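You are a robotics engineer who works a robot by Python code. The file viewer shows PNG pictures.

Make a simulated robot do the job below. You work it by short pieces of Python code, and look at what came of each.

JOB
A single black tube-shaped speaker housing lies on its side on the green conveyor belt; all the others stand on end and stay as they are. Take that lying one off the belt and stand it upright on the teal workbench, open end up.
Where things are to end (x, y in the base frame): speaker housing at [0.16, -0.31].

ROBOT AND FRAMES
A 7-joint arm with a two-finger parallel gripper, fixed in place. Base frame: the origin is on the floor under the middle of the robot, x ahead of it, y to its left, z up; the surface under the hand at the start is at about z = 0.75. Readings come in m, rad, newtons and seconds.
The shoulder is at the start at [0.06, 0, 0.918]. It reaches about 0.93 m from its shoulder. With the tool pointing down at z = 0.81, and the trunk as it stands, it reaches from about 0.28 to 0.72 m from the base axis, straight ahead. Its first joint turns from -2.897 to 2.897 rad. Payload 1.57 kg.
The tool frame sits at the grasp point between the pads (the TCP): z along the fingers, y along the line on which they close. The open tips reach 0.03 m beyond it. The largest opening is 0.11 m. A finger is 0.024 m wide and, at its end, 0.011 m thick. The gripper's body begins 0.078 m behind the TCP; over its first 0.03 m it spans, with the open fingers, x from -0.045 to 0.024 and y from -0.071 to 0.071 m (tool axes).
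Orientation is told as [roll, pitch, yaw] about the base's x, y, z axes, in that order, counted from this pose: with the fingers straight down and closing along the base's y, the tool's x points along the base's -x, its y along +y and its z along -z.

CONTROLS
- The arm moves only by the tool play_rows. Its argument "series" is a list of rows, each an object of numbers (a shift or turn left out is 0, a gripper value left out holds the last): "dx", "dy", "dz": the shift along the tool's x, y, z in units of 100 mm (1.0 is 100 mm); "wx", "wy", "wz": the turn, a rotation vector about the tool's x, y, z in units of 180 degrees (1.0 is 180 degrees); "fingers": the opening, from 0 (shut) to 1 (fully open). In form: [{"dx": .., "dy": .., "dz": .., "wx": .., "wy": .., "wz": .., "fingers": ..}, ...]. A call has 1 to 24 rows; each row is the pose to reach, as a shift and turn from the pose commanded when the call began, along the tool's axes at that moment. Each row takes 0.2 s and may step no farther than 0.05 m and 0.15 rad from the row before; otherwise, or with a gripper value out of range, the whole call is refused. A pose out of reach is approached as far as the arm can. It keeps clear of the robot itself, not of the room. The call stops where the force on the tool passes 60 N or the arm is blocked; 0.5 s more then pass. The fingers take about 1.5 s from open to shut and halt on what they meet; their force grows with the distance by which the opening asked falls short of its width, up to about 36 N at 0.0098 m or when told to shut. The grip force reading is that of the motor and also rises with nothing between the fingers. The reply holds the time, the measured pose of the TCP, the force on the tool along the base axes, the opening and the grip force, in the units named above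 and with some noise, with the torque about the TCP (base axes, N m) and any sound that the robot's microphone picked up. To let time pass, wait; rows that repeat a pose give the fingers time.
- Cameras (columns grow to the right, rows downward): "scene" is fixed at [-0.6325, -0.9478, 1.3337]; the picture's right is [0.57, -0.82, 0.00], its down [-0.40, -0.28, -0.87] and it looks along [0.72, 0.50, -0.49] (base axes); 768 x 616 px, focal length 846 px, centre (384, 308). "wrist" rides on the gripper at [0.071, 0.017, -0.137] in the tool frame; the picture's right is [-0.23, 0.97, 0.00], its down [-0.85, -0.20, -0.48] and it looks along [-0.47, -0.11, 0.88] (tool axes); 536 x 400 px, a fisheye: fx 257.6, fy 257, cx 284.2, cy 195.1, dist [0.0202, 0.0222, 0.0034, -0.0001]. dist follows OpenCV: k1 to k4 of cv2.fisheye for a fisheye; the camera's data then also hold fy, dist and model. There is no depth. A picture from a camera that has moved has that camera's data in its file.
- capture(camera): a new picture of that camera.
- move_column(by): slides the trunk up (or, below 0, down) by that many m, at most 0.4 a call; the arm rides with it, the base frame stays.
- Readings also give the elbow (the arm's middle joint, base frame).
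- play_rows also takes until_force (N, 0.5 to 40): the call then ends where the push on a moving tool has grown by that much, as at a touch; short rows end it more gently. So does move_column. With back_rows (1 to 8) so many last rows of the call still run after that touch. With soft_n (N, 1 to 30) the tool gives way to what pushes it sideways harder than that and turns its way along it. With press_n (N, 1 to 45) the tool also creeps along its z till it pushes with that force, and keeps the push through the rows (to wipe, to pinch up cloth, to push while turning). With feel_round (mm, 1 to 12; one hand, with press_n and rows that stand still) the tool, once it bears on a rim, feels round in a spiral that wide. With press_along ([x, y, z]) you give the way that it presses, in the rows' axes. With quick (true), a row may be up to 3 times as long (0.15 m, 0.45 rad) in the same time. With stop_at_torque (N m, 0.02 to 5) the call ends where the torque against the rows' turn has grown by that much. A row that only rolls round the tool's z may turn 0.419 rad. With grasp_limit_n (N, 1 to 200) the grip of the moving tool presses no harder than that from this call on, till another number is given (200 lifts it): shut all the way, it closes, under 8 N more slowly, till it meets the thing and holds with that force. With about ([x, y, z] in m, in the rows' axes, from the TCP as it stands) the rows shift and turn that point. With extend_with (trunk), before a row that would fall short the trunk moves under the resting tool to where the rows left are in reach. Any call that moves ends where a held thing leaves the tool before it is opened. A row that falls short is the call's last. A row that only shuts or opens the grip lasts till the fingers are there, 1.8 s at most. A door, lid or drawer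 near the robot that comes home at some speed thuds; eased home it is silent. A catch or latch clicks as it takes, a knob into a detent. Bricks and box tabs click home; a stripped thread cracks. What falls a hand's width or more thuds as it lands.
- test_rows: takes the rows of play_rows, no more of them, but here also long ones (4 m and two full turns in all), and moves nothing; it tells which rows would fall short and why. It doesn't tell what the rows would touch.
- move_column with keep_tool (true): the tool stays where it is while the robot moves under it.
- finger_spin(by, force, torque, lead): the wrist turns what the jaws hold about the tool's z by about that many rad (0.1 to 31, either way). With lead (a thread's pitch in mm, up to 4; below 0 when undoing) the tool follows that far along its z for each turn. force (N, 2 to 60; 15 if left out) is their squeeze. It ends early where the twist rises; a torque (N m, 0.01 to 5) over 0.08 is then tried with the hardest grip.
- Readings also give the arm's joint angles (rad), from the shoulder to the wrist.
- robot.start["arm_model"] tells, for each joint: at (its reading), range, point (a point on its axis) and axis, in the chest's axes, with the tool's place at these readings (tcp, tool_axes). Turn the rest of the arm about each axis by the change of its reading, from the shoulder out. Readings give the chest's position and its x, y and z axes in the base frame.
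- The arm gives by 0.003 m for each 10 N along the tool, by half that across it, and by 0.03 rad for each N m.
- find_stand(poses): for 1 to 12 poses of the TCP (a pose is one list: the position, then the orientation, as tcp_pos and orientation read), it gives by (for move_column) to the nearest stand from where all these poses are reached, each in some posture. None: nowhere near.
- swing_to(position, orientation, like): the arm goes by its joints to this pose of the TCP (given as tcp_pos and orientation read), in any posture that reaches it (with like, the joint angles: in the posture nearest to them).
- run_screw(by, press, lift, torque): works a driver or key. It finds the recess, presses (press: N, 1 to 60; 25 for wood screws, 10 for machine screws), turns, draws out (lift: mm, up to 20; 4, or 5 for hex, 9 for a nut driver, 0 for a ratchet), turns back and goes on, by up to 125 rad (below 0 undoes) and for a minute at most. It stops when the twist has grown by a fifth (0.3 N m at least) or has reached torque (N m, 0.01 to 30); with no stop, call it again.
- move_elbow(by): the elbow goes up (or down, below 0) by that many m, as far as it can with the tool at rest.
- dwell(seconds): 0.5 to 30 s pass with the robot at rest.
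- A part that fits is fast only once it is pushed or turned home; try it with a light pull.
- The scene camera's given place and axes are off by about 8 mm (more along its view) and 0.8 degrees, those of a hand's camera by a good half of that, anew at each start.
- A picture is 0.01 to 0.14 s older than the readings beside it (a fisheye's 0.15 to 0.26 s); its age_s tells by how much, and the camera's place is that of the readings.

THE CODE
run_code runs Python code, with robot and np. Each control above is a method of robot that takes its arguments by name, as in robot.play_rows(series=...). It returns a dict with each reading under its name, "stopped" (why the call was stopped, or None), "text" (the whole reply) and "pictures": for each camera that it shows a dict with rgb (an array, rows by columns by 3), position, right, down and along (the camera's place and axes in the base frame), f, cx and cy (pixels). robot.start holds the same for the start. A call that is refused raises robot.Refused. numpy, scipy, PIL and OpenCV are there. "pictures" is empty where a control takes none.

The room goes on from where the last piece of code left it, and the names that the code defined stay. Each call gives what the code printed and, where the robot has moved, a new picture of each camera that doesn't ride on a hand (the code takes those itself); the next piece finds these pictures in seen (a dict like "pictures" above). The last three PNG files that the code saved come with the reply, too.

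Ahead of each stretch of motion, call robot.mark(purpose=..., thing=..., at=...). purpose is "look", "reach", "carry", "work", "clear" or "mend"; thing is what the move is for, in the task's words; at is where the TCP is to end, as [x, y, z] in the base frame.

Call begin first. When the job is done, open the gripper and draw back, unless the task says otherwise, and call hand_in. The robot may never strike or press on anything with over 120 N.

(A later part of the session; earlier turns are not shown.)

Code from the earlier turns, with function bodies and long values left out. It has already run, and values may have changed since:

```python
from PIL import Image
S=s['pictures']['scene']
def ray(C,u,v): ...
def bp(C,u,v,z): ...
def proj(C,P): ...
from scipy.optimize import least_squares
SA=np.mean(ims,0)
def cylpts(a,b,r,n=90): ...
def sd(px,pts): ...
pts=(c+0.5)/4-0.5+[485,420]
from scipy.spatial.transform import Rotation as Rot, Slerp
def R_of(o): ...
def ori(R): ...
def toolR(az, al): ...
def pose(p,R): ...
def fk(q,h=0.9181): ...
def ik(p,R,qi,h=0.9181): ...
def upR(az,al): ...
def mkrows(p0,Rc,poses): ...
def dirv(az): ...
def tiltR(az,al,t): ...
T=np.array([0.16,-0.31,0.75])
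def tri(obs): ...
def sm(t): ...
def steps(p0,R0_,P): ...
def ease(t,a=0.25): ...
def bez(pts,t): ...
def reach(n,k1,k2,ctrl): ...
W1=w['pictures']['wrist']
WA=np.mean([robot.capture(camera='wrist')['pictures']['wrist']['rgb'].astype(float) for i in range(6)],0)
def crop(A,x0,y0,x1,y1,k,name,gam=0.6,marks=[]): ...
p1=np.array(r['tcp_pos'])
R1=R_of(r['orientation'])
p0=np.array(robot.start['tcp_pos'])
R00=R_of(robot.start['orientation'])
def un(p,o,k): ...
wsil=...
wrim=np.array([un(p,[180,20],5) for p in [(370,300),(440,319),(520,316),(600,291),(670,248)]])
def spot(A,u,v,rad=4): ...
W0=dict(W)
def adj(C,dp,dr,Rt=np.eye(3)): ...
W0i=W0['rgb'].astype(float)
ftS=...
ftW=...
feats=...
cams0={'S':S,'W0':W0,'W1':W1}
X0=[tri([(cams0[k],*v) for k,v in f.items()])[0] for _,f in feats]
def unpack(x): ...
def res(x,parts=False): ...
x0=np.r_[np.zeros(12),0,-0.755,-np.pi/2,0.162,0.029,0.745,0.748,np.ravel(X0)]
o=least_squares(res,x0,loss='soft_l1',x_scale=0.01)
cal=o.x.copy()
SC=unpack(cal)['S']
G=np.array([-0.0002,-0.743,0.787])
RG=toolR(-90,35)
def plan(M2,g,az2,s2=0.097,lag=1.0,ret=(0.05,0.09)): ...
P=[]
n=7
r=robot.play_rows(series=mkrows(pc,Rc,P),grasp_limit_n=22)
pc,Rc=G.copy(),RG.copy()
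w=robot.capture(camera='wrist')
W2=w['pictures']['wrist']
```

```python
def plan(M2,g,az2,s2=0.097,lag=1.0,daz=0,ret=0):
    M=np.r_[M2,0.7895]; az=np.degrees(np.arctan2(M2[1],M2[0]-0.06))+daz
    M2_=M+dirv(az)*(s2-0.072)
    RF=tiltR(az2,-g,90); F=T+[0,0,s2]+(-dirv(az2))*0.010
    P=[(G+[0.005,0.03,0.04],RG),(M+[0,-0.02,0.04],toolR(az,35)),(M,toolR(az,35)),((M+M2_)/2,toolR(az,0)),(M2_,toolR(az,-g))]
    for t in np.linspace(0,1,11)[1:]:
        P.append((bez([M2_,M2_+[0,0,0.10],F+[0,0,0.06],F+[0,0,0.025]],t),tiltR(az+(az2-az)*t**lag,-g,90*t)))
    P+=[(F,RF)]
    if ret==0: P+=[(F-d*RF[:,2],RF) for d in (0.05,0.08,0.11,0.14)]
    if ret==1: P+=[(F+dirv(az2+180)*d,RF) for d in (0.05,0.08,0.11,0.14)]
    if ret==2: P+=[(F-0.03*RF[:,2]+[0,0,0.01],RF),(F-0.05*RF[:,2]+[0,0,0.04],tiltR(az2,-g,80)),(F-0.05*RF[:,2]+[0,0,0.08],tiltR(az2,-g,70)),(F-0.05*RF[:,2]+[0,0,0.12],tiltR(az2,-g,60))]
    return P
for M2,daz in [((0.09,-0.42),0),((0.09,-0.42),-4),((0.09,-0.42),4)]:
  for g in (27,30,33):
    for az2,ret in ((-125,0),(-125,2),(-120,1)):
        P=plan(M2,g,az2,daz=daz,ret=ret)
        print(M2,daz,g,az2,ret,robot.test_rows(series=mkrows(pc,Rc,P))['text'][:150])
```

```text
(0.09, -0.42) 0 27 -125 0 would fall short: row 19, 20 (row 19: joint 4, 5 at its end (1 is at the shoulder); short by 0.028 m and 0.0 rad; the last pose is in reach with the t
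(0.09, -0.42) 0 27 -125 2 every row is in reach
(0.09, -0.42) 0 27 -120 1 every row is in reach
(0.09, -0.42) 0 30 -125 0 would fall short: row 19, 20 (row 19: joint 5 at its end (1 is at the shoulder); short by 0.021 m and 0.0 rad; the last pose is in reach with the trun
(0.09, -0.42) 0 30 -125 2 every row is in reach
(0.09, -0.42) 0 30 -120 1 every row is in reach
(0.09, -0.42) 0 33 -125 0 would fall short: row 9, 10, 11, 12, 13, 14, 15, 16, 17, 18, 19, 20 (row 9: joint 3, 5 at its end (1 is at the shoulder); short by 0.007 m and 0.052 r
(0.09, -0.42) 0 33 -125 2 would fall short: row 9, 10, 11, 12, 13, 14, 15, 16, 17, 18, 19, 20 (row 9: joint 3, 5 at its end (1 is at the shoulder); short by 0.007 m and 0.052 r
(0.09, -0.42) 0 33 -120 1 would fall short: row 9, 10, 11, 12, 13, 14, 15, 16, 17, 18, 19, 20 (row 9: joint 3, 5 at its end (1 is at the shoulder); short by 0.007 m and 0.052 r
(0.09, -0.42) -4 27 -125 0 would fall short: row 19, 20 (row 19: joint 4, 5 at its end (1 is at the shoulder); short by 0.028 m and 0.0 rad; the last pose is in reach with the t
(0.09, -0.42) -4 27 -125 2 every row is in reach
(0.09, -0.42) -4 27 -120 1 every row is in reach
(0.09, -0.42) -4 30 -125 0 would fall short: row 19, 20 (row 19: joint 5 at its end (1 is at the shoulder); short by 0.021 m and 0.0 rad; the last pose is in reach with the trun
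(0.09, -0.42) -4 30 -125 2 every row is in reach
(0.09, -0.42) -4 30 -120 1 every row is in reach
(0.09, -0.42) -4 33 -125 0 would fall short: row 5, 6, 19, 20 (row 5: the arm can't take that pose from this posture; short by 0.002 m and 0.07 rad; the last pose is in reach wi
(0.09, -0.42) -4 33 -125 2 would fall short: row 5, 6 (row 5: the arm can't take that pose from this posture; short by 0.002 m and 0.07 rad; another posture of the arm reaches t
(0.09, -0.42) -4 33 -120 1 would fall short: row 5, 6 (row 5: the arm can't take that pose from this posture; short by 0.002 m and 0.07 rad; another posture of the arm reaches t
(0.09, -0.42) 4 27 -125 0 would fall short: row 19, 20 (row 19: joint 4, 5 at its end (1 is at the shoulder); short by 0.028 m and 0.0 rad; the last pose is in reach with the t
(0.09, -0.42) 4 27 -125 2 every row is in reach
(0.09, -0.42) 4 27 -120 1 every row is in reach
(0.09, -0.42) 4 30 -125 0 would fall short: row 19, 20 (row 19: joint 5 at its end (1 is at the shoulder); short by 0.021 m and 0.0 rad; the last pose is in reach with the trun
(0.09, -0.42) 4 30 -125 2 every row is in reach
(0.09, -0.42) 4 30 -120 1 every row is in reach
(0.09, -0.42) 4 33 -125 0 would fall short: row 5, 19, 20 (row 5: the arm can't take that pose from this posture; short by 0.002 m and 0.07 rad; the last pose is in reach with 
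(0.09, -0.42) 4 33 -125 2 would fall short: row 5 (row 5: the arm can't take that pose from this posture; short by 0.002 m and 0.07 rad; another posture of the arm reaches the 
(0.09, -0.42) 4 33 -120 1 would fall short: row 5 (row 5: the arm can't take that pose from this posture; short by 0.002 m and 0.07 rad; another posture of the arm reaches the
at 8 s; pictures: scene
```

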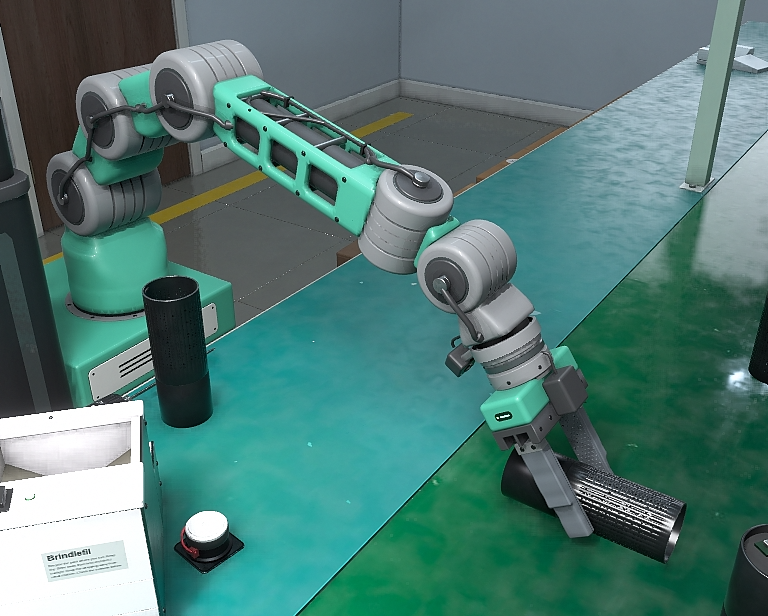

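```python
AZ=-86.0; M=np.array([0.09,-0.42,0.7895]); RM=toolR(AZ,35); Mh=M+[0,0,0.007]
n=14; P=[]
for i in range(1,n+1):
    t=float(ease(i/n,0.35))
    P.append((bez([G,G+[0,0.01,0.085],Mh+[-0.005,-0.02,0.075],Mh],t),toolR(-90+(AZ+90)*t,35)))
print(steps(pc,Rc,P)); rows=mkrows(pc,Rc,P); tt=robot.test_rows(series=rows)['text']; print(tt)
assert 'every' in tt
robot.mark(purpose='carry',thing='speaker housing',at=[float(v) for v in M])
r=robot.play_rows(series=rows); print(r['text'])
pc,Rc=Mh.copy(),RM.copy()
if r['stopped'] is None and r['grip_width']>0.05:
    P=[(Mh-[0,0,0.002*i],RM) for i in range(1,8)]
    r=robot.play_rows(series=mkrows(pc,Rc,P),until_force=2.5); print(r['text'])
w=robot.capture(camera='wrist'); W3=w['pictures']['wrist']
Image.fromarray(W3['rgb']).resize((1072,800),Image.LANCZOS).save('w.png')
```

```text
(np.float64(0.05226044366225329), 0.007671776931843286)
every row is in reach
Traceback (most recent call last):
  File "code16", line 10, in <module>
    r=robot.play_rows(series=rows); print(r['text'])
Refused: row 7 steps farther than a row can; nothing moved
at 8 s; pictures: scene
```

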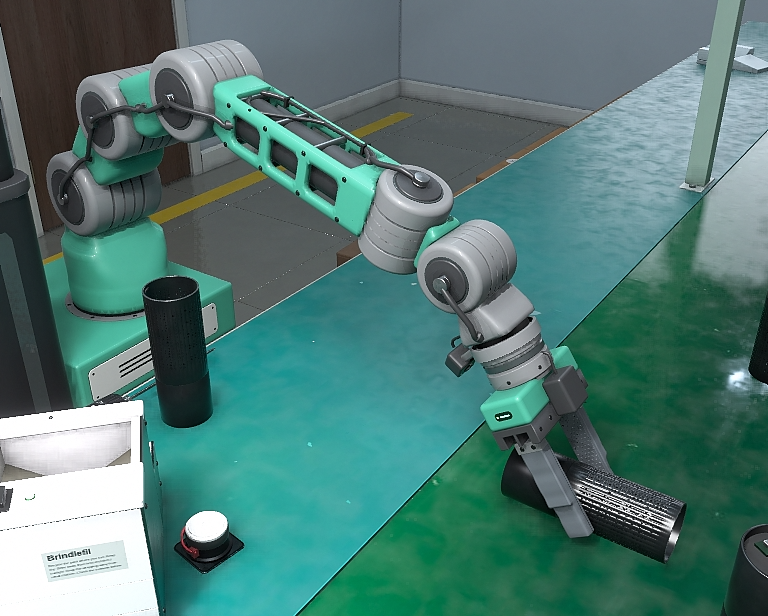

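```python
n=16; P=[]
for i in range(1,n+1):
    t=float(ease(i/n,0.3))
    P.append((bez([G,G+[0,0.01,0.085],Mh+[-0.005,-0.02,0.075],Mh],t),toolR(-90+(AZ+90)*t,35)))
print(steps(pc,Rc,P)); rows=mkrows(pc,Rc,P); tt=robot.test_rows(series=rows)['text']; print(tt)
assert 'every' in tt
robot.mark(purpose='carry',thing='speaker housing',at=[float(v) for v in M])
r=robot.play_rows(series=rows); print(r['text'])
pc,Rc=Mh.copy(),RM.copy()
if r['stopped'] is None and r['grip_width']>0.05:
    P=[(Mh-[0,0,0.002*i],RM) for i in range(1,8)]
    r=robot.play_rows(series=mkrows(pc,Rc,P),until_force=2.5); print(r['text'])
w=robot.capture(camera='wrist'); W3=w['pictures']['wrist']
Image.fromarray(W3['rgb']).resize((1072,800),Image.LANCZOS).save('w.png')
```

```text
(np.float64(0.04262806328873952), 0.006233318757122855)
every row is in reach
time: 10.5
tcp_pos: [0.0752, -0.4732, 0.8392]
orientation: [0.0, -0.62, -1.522]
contact_force: [0.6, 1.3, 0.1]
moment: [-0.06, -0.03, 0.03]
grip_width: 0.0414
gripper_force: 0.1
joint angles: [1.548, -0.382, 0.557, 1.983, -0.016, 0.367, -0.017]
elbow: [0.0601, -0.0068, 1.2118]
joints allow a turn about the tool's z of: [2.967, -2.967]
trunk travel left (down, up): [-0.325, 0.265]
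chest position: [0.0008, 0.0002, 0.9187]
chest axes: [[1.0, 0.0, -0.0001], [0.0, 1.0, -0.001], [0.0001, 0.001, 1.0]]
stopped in row 13: the held thing left the tool; the commanded pose is now the measured one
at 11 s; pictures: scene, w.png
```

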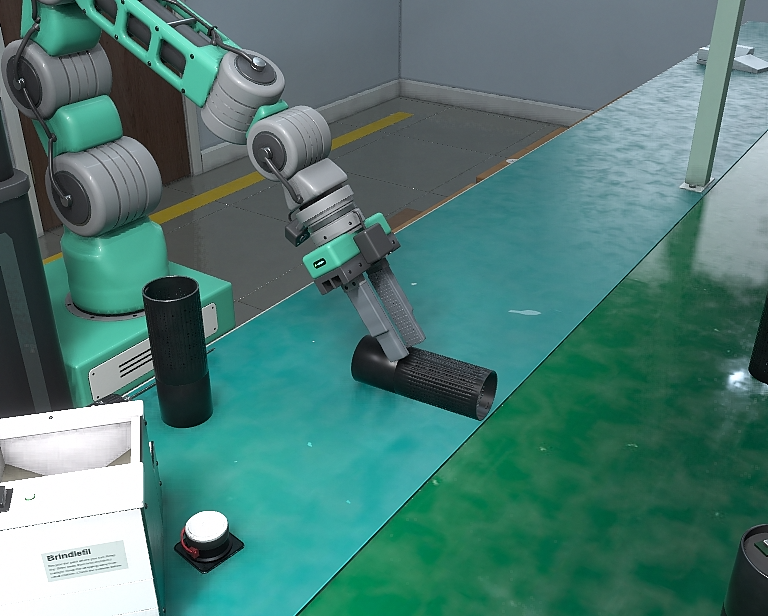

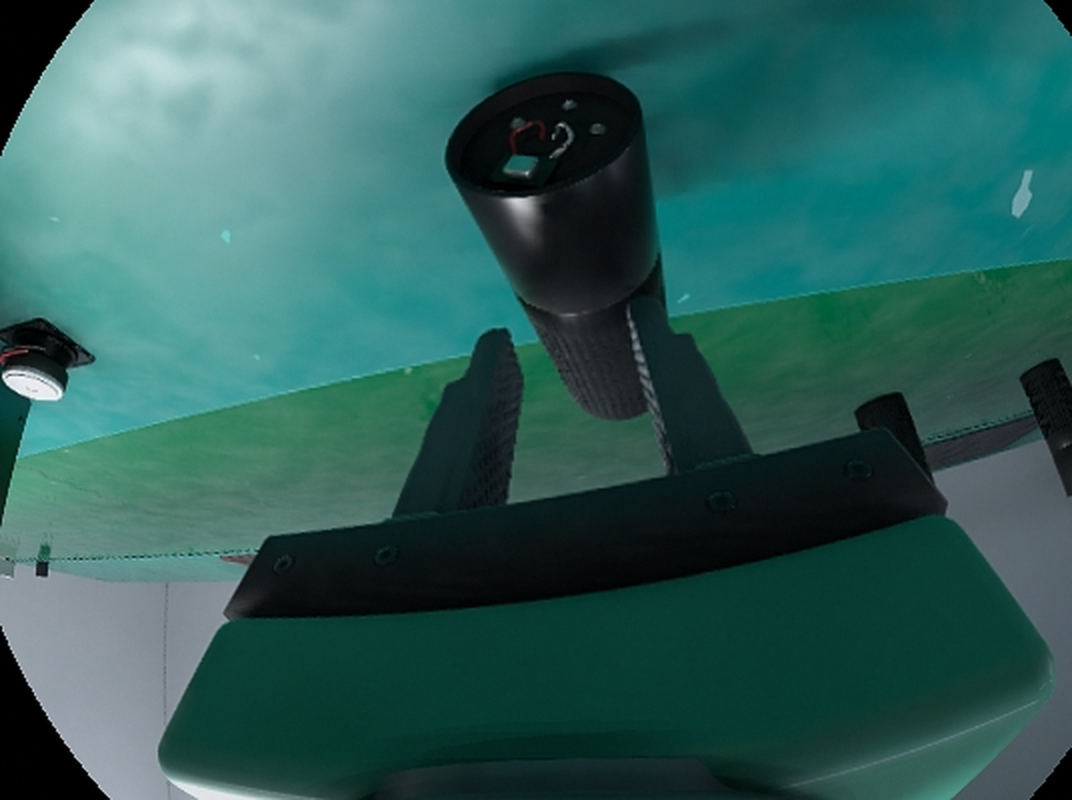

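```python
a=robot.capture(camera='scene'); A1=a['pictures']['scene']['rgb'].astype(float)
ws=[robot.capture(camera='wrist') for i in range(5)]; W4=ws[-1]['pictures']['wrist']
WB=np.mean([x['pictures']['wrist']['rgb'].astype(float) for x in ws],0)
S2=np.mean([robot.capture(camera='scene')['pictures']['scene']['rgb'].astype(float) for i in range(5)],0)
print(np.abs(seen['scene']['rgb'].astype(float)-S2)[330:430,340:510].mean(), np.abs(A1-S2)[330:430,340:510].mean(), np.abs(W3['rgb']-WB)[30:210,220:340].mean())
crop(S2,330,290,510,430,7,'s.png',gam=0.7)
crop(WB,180,20,400,230,5,'w.png')
crop(W2['rgb'].astype(float),160,30,400,260,5,'c.png',gam=0.5)
r3=r
```

```text
15.389996078431372 0.6578117647058822 19.195780864197527
at 12 s; pictures: s.png, w.png, c.png
```

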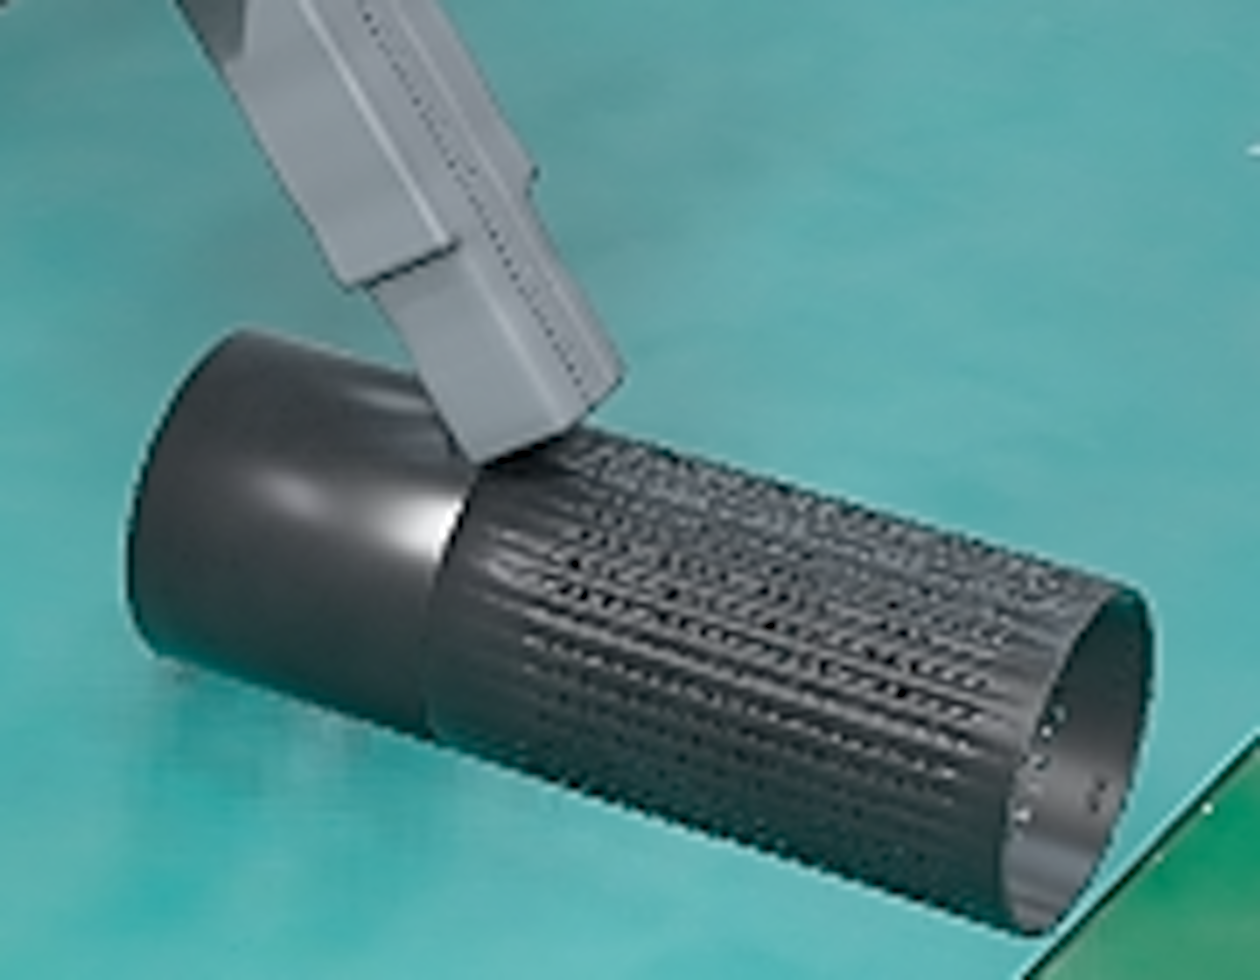

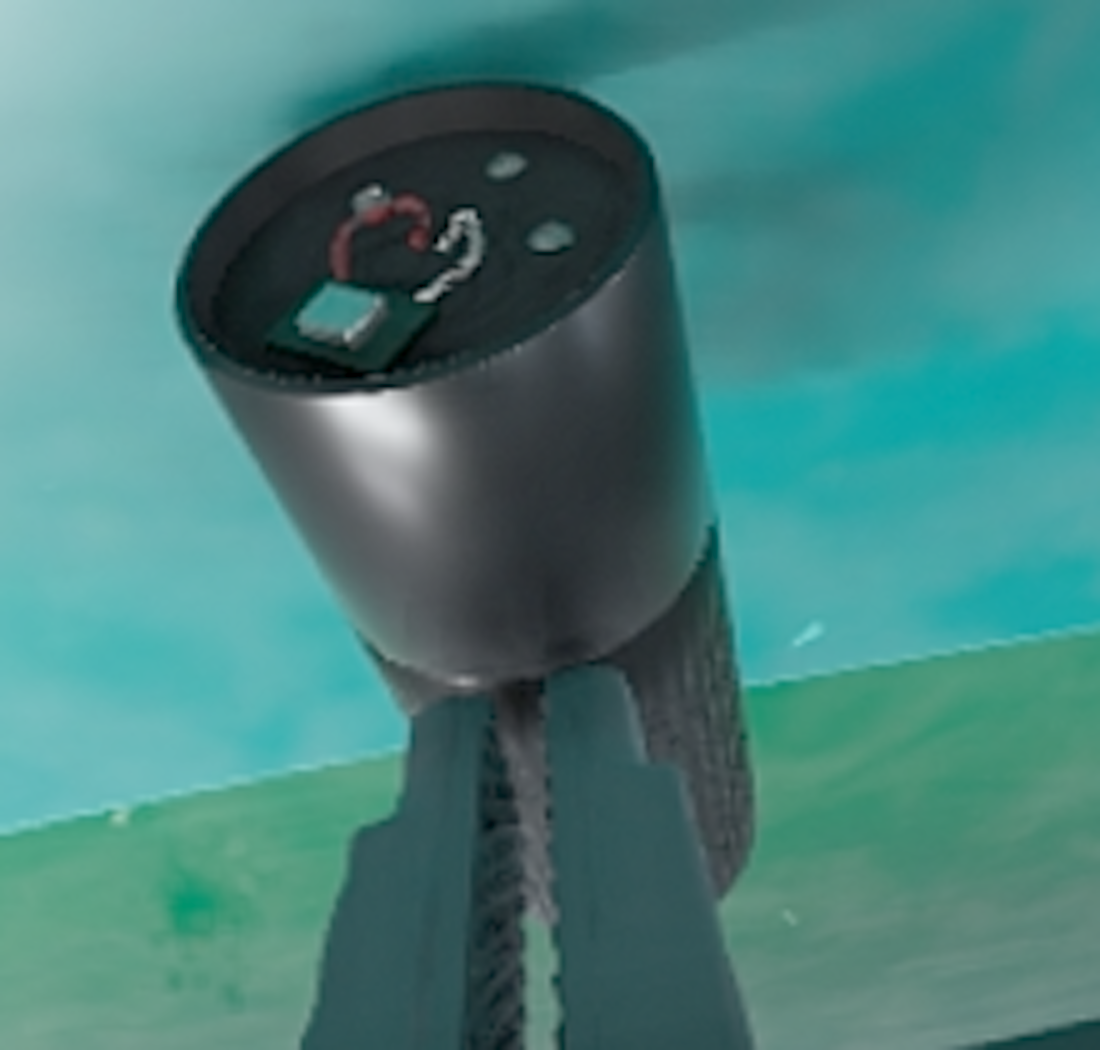

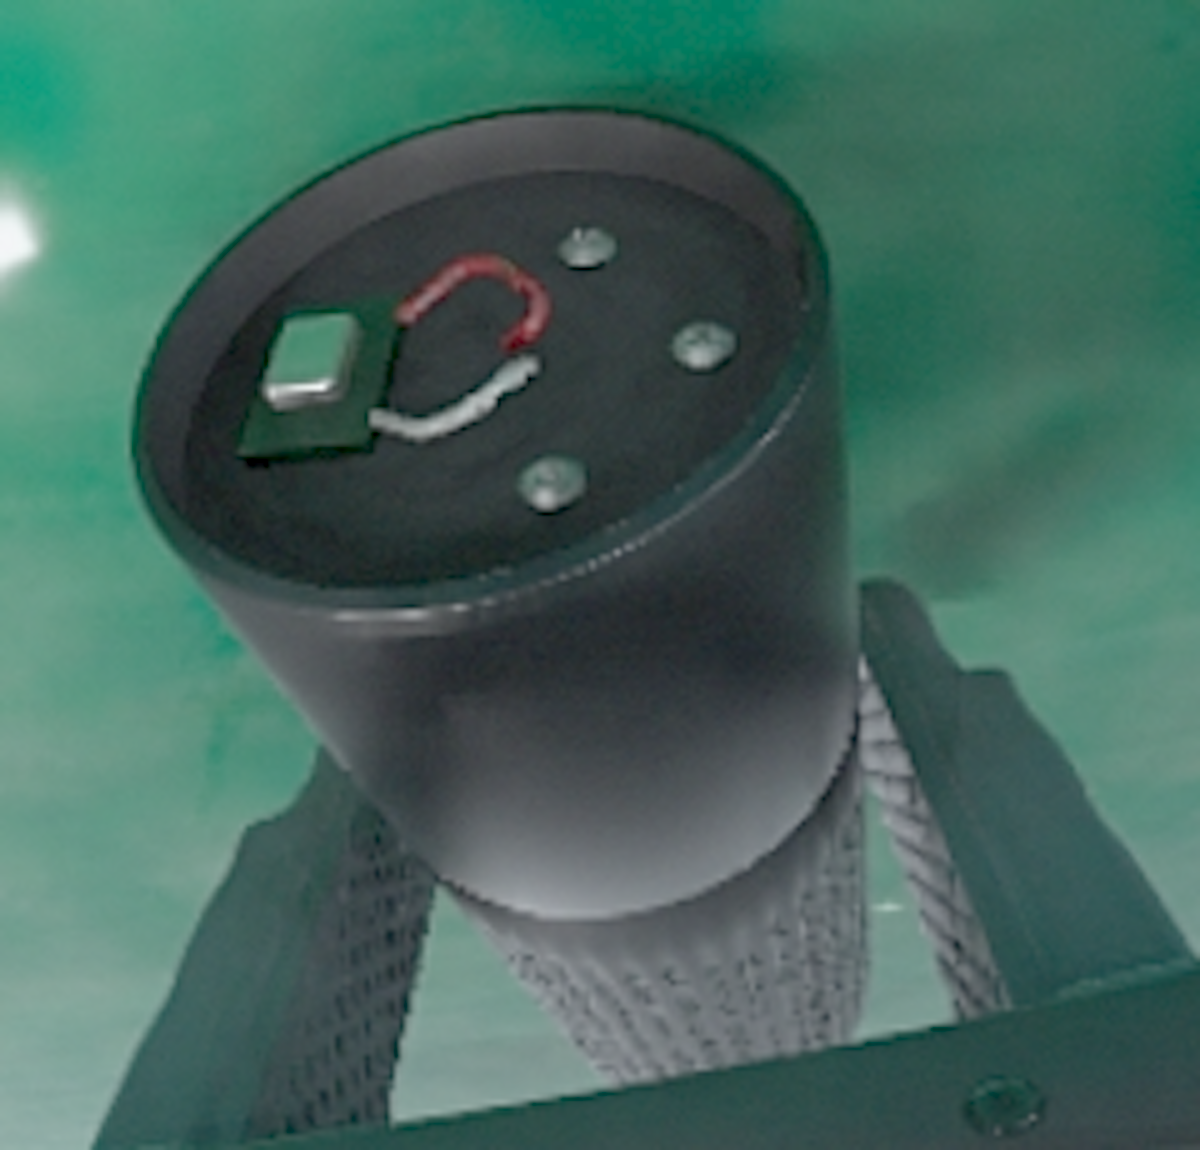

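```python
p3=np.array(r3['tcp_pos']); R3=R_of(r3['orientation'])
print(W4['position'], p3+R3@[0.071,0.017,-0.137], W3['position'])
WC4=adj(W4,cal[6:9],cal[9:12],R3)
sS=np.array([un(p,[330,290],7) for p in [(243,329),(190,375),(145,460),(125,560),(132,620),(158,655),(300,700),(430,740),(700,832),(900,900),(1030,939),(1080,900),(1125,800),(1153,690),(1153,620),(1130,587),(900,520),(700,460),(330,352)]])
sW=np.array([un(p,[180,20],5) for p in [(175,295),(200,230),(270,158),(370,104),(490,80),(580,92),(640,135),(664,205),(692,380),(720,540),(745,700),(756,810),(745,865),(372,660),(300,535),(230,412),(188,345)]])
rW=np.array([un(p,[180,20],5) for p in [(250,385),(330,395),(420,385),(520,352),(600,295)]])
def res2(x):
    cx,cy,th,L,rad,zt=x; d=np.array([np.cos(th),np.sin(th),0]); ce=np.array([cx,cy,zt+rad]); cp=cylpts(ce-d*L/2,ce+d*L/2,rad)
    return np.r_[sd(proj(SC,cp),sS),sd(proj(WC4,cp),sW),sd(proj(WC4,cp[:90]),rW)]
o2=least_squares(res2,[0.08,-0.5,-1.57,0.1635,0.0294,0.75],loss='soft_l1',x_scale=0.01)
print(o2.x,np.degrees(o2.x[2]),o2.fun.round(1))
tw=p3+np.array([[sx*0.012,y,0.03] for sx in (-1,1) for y in (-0.011,0,0.011)])@R3.T; print(tw)
```

```text
[ 0.0833 -0.337   0.9098] [ 0.0855 -0.3351  0.9094] [ 0.0848 -0.337   0.9087]
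[ 0.0797 -0.5063 -1.4902  0.1622  0.03    0.7491] -85.38279599710205 [ 0.8  1.3  1.8  1.9  1.8  1.1  0.3 -0.1  0.2  0.4 -0.   0.2 -0.2  0.  -0.  -0.3 -0.6 -0.6 -1.1 -0.2 -0.7 -0.7 -0.3 -0.   0.  -0.7 -0.3  0.   0.8
  0.9 -0.   0.3  0.1 -0.1 -0.5  0.  -0.3 -0.3  0.2  0.9  0.1]
[[ 0.0655 -0.5009  0.8218]
 [ 0.0765 -0.5004  0.8218]
 [ 0.0875 -0.4998  0.8218]
 [ 0.0646 -0.4814  0.8078]
 [ 0.0756 -0.4809  0.8078]
 [ 0.0866 -0.4803  0.8078]]
at 12 s; pictures: none, as the robot has not moved
```

```python
def camT(C):
    M_=np.c_[C['right'],C['down'],C['along']]; U,_,Vt=np.linalg.svd(M_); return np.array(C['position']),U@Vt
offs=[];rots=[]
for C,p,R in [(W0,p0,R00),(W1,p1,R1),(W2,np.array([-0.0001,-0.7429,0.7868]),R_of([-0.001,-0.61,-1.568]))]:
    cp,cR=camT(C); offs.append(R.T@(cp-p)); rots.append(R.T@cR)
print(np.array(offs)); off=np.mean(offs,0); Rm=Rot.from_matrix(rots).mean().as_matrix()
def toolnow(n=5):
    L=[camT(robot.capture(camera='wrist')['pictures']['wrist']) for i in range(n)]
    R=Rot.from_matrix([c[1]@Rm.T for c in L]).mean().as_matrix(); return np.mean([c[0] for c in L],0)-R@off,R
pn,Rn=toolnow(); print(pn,ori(Rn),p3,r3['orientation'])
pc,Rc=pn,Rn
AZ=-85.4; CE=np.array([0.0797,-0.5063,0.75])-0.0811*dirv(AZ)
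def plan2(g,az2,s2,lag=1.0,h1=0.09,h2=0.06):
    G2=CE+dirv(AZ)*s2+[0,0,0.036]
    RF=tiltR(az2,-g,90); F=T+[0,0,s2]+(-dirv(az2))*0.006
    P=[(pc+[0,0,0.01],Rc),(G2+[0,0,0.06],toolR(AZ,0)),(G2+[0,0,0.04],toolR(AZ,-g)),(G2,toolR(AZ,-g))]
    for t in np.linspace(0,1,13)[1:]:
        P.append((bez([G2,G2+[0,0,h1],F+[0,0,h2],F+[0,0,0.012]],t),tiltR(AZ+(az2-AZ)*t**lag,-g,90*t)))
    P+=[(F,RF)]
    P+=[(F+dirv(az2+180)*d+[0,0,0.25*d],RF) for d in (0.05,0.08,0.11,0.14)]
    return P
for g in (20,24,27,30):
    for az2,lag in ((-120,1),(-125,1),(-125,1.5),(-130,1.5)):
        print(g,az2,lag,robot.test_rows(series=mkrows(pc,Rc,plan2(g,az2,0.08,lag)))['text'][:150])
```

```text
[[ 0.0714  0.017  -0.1363]
 [ 0.0702  0.0165 -0.1353]
 [ 0.0719  0.0163 -0.137 ]]
[ 0.0733 -0.4751  0.841 ] [-0.0024 -0.6252 -1.5207] [ 0.0752 -0.4732  0.8392] [0.0, -0.62, -1.522]
20 -120 1 would fall short: row 21 (row 21: joint 4, 5 at its end (1 is at the shoulder); short by 0.019 m and 0.0 rad; the last pose is in reach with the trunk
20 -125 1 would fall short: row 20, 21 (row 20: joint 4, 5 at its end (1 is at the shoulder); short by 0.009 m and 0.0 rad; the last pose is in reach with the t
20 -125 1.5 would fall short: row 20, 21 (row 20: joint 5 at its end (1 is at the shoulder); short by 0.01 m and 0.0 rad; the last pose is in reach with the trunk
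20 -130 1.5 would fall short: row 20, 21 (row 20: joint 5 at its end (1 is at the shoulder); short by 0.031 m and 0.0 rad; the last pose is in reach with the trun
24 -120 1 would fall short: row 8, 9, 10, 11, 12, 13, 14, 15, 16, 17, 18, 19, 20, 21 (row 8: joint 4, 5 at its end (1 is at the shoulder); short by 0.014 m and 
24 -125 1 would fall short: row 8, 9, 10, 11, 12, 13, 14, 15, 16, 17, 18, 19, 20, 21 (row 8: joint 4, 5 at its end (1 is at the shoulder); short by 0.014 m and 
24 -125 1.5 would fall short: row 8, 9, 10, 11, 12, 13, 14, 15, 16, 17, 18, 19, 20, 21 (row 8: joint 4, 5 at its end (1 is at the shoulder); short by 0.014 m and 
24 -130 1.5 would fall short: row 8, 9, 10, 11, 12, 13, 14, 15, 16, 17, 18, 19, 20, 21 (row 8: joint 4, 5 at its end (1 is at the shoulder); short by 0.014 m and 
27 -120 1 would fall short: row 9, 10, 11, 12, 13, 14, 15, 16, 17, 18, 19, 20, 21 (row 9: joint 4, 5 at its end (1 is at the shoulder); short by 0.026 m and 0.1
27 -125 1 would fall short: row 9, 10, 11, 12, 13, 14, 15, 16, 17, 18, 19, 20, 21 (row 9: joint 4, 5 at its end (1 is at the shoulder); short by 0.026 m and 0.1
27 -125 1.5 would fall short: row 9, 10, 11, 12, 13, 14, 15, 16, 17, 18, 19, 20, 21 (row 9: joint 3, 4, 5 at its end (1 is at the shoulder); short by 0.026 m and 
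27 -130 1.5 would fall short: row 9, 10, 11, 12, 13, 14, 15, 16, 17, 18, 19, 20, 21 (row 9: joint 4, 5 at its end (1 is at the shoulder); short by 0.026 m and 0.1
30 -120 1 every row is in reach
30 -125 1 every row is in reach
30 -125 1.5 every row is in reach
30 -130 1.5 would fall short: row 21 (row 21: joint 5 at its end (1 is at the shoulder); short by 0.011 m and 0.0 rad; the last pose is in reach with the trunk mo
at 12 s; pictures: scene
```

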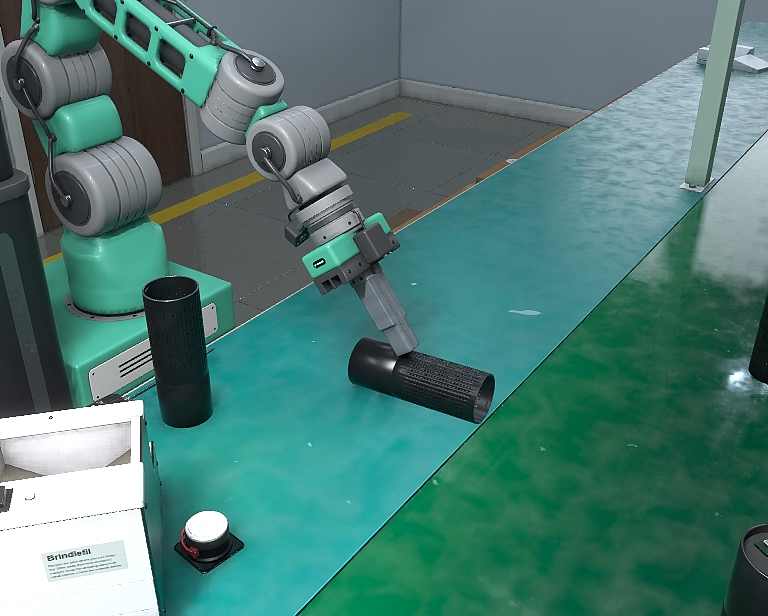

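```python
def standup(G2,az,g,az2,F,ts,t0=0.25,h1=0.07,h2=0.05):
    P=[]
    r0=np.hypot(G2[0]-0.06,G2[1]); a0=np.degrees(np.arctan2(G2[1],G2[0]-0.06))
    r1=np.hypot(F[0]-0.06,F[1]); a1=np.degrees(np.arctan2(F[1],F[0]-0.06))
    for t in ts:
        u=float(sm((t-t0)/(1-t0))); 
        rr,zz=bez([[r0,G2[2]],[r0-0.01,G2[2]+h1],[r1+0.01,F[2]+h2],[r1,F[2]]],t)
        p=np.array([0.06,0,zz])+rr*dirv(a0+(a1-a0)*u)
        P.append((p,tiltR(az+(az2-az)*u,-g,90*t)))
    return P
def plan3(g,az2,s2,t0,daz=0):
    G2=CE+dirv(AZ)*s2+[0,0,0.036]; az=np.degrees(np.arctan2(G2[1],G2[0]-0.06))+daz
    RF=tiltR(az2,-g,90); F=T+[0,0,s2]+(-dirv(az2))*0.006
    P=[(pc+[0,0,0.01],Rc),(G2+[0,0,0.06],toolR(az,0)),(G2+[0,0,0.04],toolR(az,-g)),(G2,toolR(az,-g))]
    P+=standup(G2,az,g,az2,F+[0,0,0.01],np.linspace(0,1,15)[1:],t0)
    P+=[(F,RF)]
    P+=[(F+dirv(az2+180)*d+[0,0,0.15*d],RF) for d in (0.05,0.08,0.11,0.13)]
    return P
for g in (20,23,26,29):
    for az2,t0,daz in ((-122,0.2,0),(-122,0.3,0),(-122,0.2,1),(-122,0.2,-1),(-122,0.2,2.4)):
        print(g,az2,t0,daz,robot.test_rows(series=mkrows(pc,Rc,plan3(g,az2,0.08,t0,daz)))['text'][:150])
```

```text
20 -122 0.2 0 every row is in reach
20 -122 0.3 0 every row is in reach
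20 -122 0.2 1 every row is in reach
20 -122 0.2 -1 every row is in reach
20 -122 0.2 2.4 every row is in reach
23 -122 0.2 0 every row is in reach
23 -122 0.3 0 every row is in reach
23 -122 0.2 1 would fall short: row 8, 9, 10, 11, 12, 13, 14, 15, 16, 17, 18, 19, 20, 21, 22, 23 (row 8: joint 3, 4 at its end (1 is at the shoulder); short by 0.00
23 -122 0.2 -1 would fall short: row 8, 9, 10, 11, 12, 13, 14, 15, 16, 17, 18, 19, 20, 21, 22, 23 (row 8: joint 4, 5 at its end (1 is at the shoulder); short by 0.00
23 -122 0.2 2.4 would fall short: row 8, 9, 10, 11, 12, 13, 14, 15, 16, 17, 18, 19, 20, 21, 22, 23 (row 8: joint 4, 5 at its end (1 is at the shoulder); short by 0.00
26 -122 0.2 0 every row is in reach
26 -122 0.3 0 every row is in reach
26 -122 0.2 1 every row is in reach
26 -122 0.2 -1 would fall short: row 9, 10, 11, 12, 13, 14, 15, 16, 17, 18, 19, 20, 21, 22, 23 (row 9: joint 4, 5 at its end (1 is at the shoulder); short by 0.018 m
26 -122 0.2 2.4 would fall short: row 9, 10, 11, 12, 13, 14, 15, 16, 17, 18, 19, 20, 21, 22, 23 (row 9: joint 3, 4 at its end (1 is at the shoulder); short by 0.016 m
29 -122 0.2 0 every row is in reach
29 -122 0.3 0 every row is in reach
29 -122 0.2 1 every row is in reach
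29 -122 0.2 -1 would fall short: row 9, 10, 11, 12, 13, 14, 15, 16, 17, 18, 19, 20, 21, 22, 23 (row 9: joint 4, 5 at its end (1 is at the shoulder); short by 0.005 m
29 -122 0.2 2.4 would fall short: row 9, 10, 11, 12, 13, 14, 15, 16, 17, 18, 19, 20, 21, 22, 23 (row 9: joint 3, 4 at its end (1 is at the shoulder); short by 0.005 m
at 12 s; pictures: scene
```

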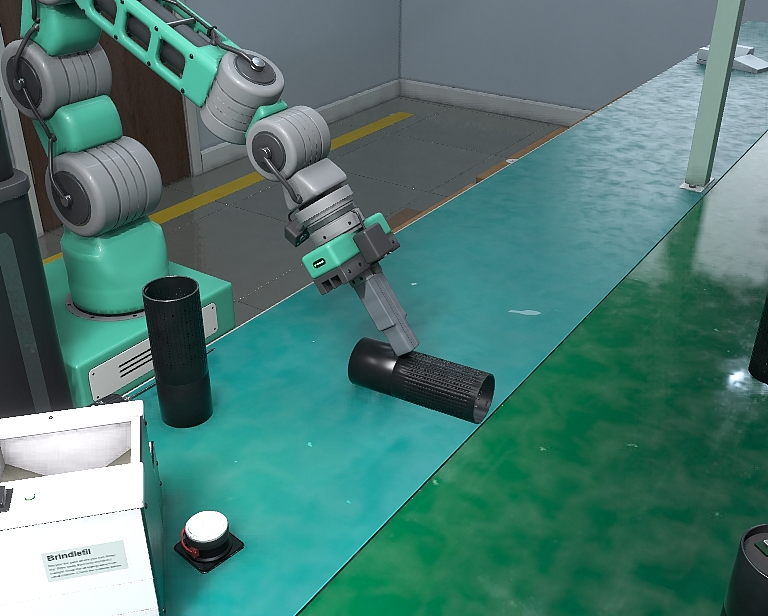

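```python
pc,Rc=p3.copy(),R3.copy()
g=20; s2=0.083; AZG=-86.3
G2=CE+dirv(AZ)*s2+[0,0,0.036]; RG2=toolR(AZG,-g); PG2=G2-0.06*RG2[:,2]
sl=Slerp([0,1],Rot.from_matrix([Rc,RG2]))
P=[(pc+[0,0,0.007],Rc,None)]; n=10
for i in range(1,n+1):
    t=float(ease(i/n,0.25))
    P.append((bez([pc+[0,0,0.012],pc+[0,-0.015,0.022],PG2+[0,0.005,0.012],PG2],t),sl(t).as_matrix(),min(0.85,0.15*i)))
print(steps(pc,Rc,P)); rows=mkrows(pc,Rc,P); tt=robot.test_rows(series=rows)['text']; print(tt)
assert 'every' in tt
robot.mark(purpose='mend',thing='speaker housing',at=[float(v) for v in G2])
r=robot.play_rows(series=rows,grasp_limit_n=200); print(r['text']); print(PG2,ori(RG2))
pc,Rc=PG2.copy(),RG2.copy()
w=robot.capture(camera='wrist'); W5=w['pictures']['wrist']
Image.fromarray(W5['rgb']).resize((1072,800),Image.LANCZOS).save('w.png')
```

```text
(np.float64(0.009362039855475667), 0.1292245492232954)
every row is in reach
time: 14.8
tcp_pos: [0.0813, -0.5309, 0.8421]
orientation: [0.0, 0.35, -1.506]
contact_force: [0.1, 0.0, -0.2]
moment: [-0.03, -0.01, -0.02]
grip_width: 0.093
gripper_force: 0.1
joint angles: [1.538, 0.712, 0.14, 0.93, -0.084, 1.71, 0.054]
elbow: [0.0703, -0.2445, 1.1093]
joints allow a turn about the tool's z of: [2.967, -3.142]
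trunk travel left (down, up): [-0.325, 0.265]
chest position: [-0.0008, -0.0006, 0.9184]
chest axes: [[1.0, 0.0, 0.0001], [0.0, 1.0, 0.0], [-0.0001, 0.0, 1.0]]
[ 0.0812 -0.5287  0.8424] [ 0.      0.3491 -1.5062]
at 15 s; pictures: scene, w.png
```

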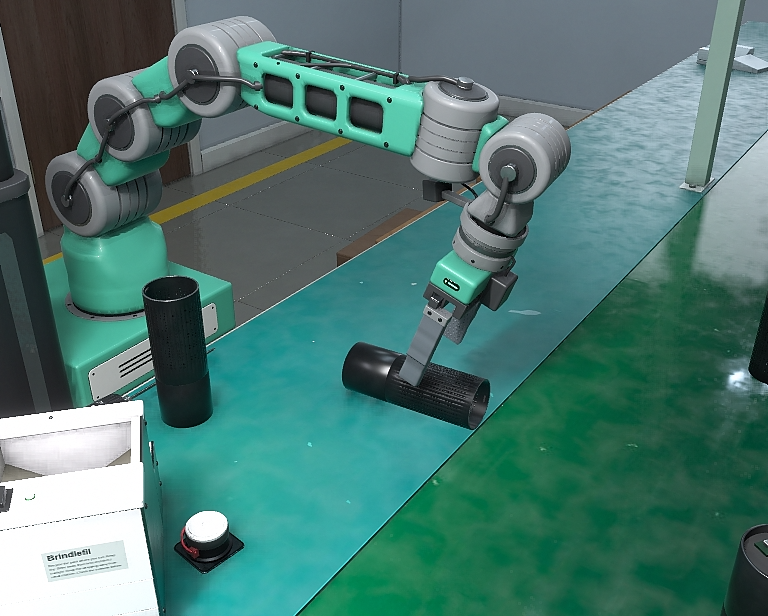

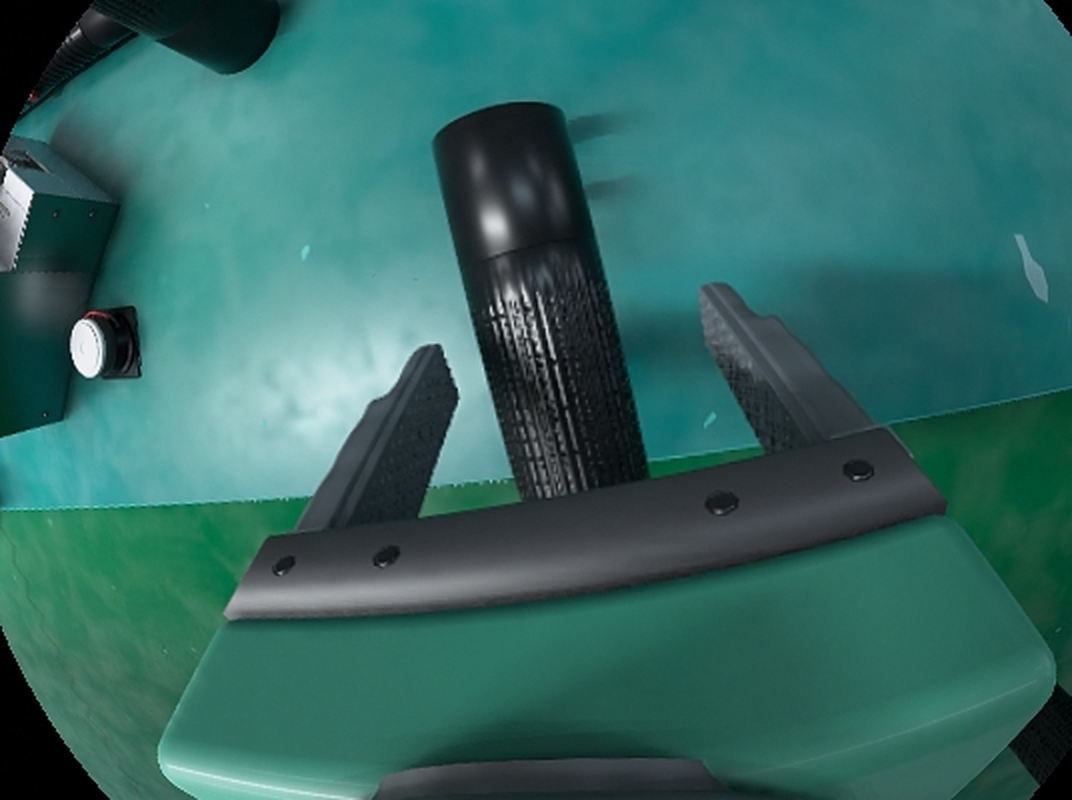

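```python
r5=r
ss=[robot.capture(camera='scene')['pictures']['scene']['rgb'].astype(float) for i in range(5)]
ws=[robot.capture(camera='wrist')['pictures']['wrist'] for i in range(5)]
print([np.abs(s_-ss[0])[330:435,335:500].mean().round(2) for s_ in ss],np.abs(seen['scene']['rgb']-ss[0])[330:435,335:500].mean())
S3=np.mean(ss,0); WD=np.mean([x['rgb'].astype(float) for x in ws],0); W5=ws[-1]
pn,Rn=toolnow(); print(pn,ori(Rn))
crop(S3,330,300,510,440,7,'s.png',gam=0.7)
crop(WD,180,40,400,260,5,'w.png')
```

```text
[np.float64(0.0), np.float64(0.8), np.float64(0.8), np.float64(0.8), np.float64(0.79)] 0.793997113997114
[ 0.0805 -0.5303  0.8418] [-0.0016  0.3526 -1.5078]
at 15 s; pictures: s.png, w.png
```

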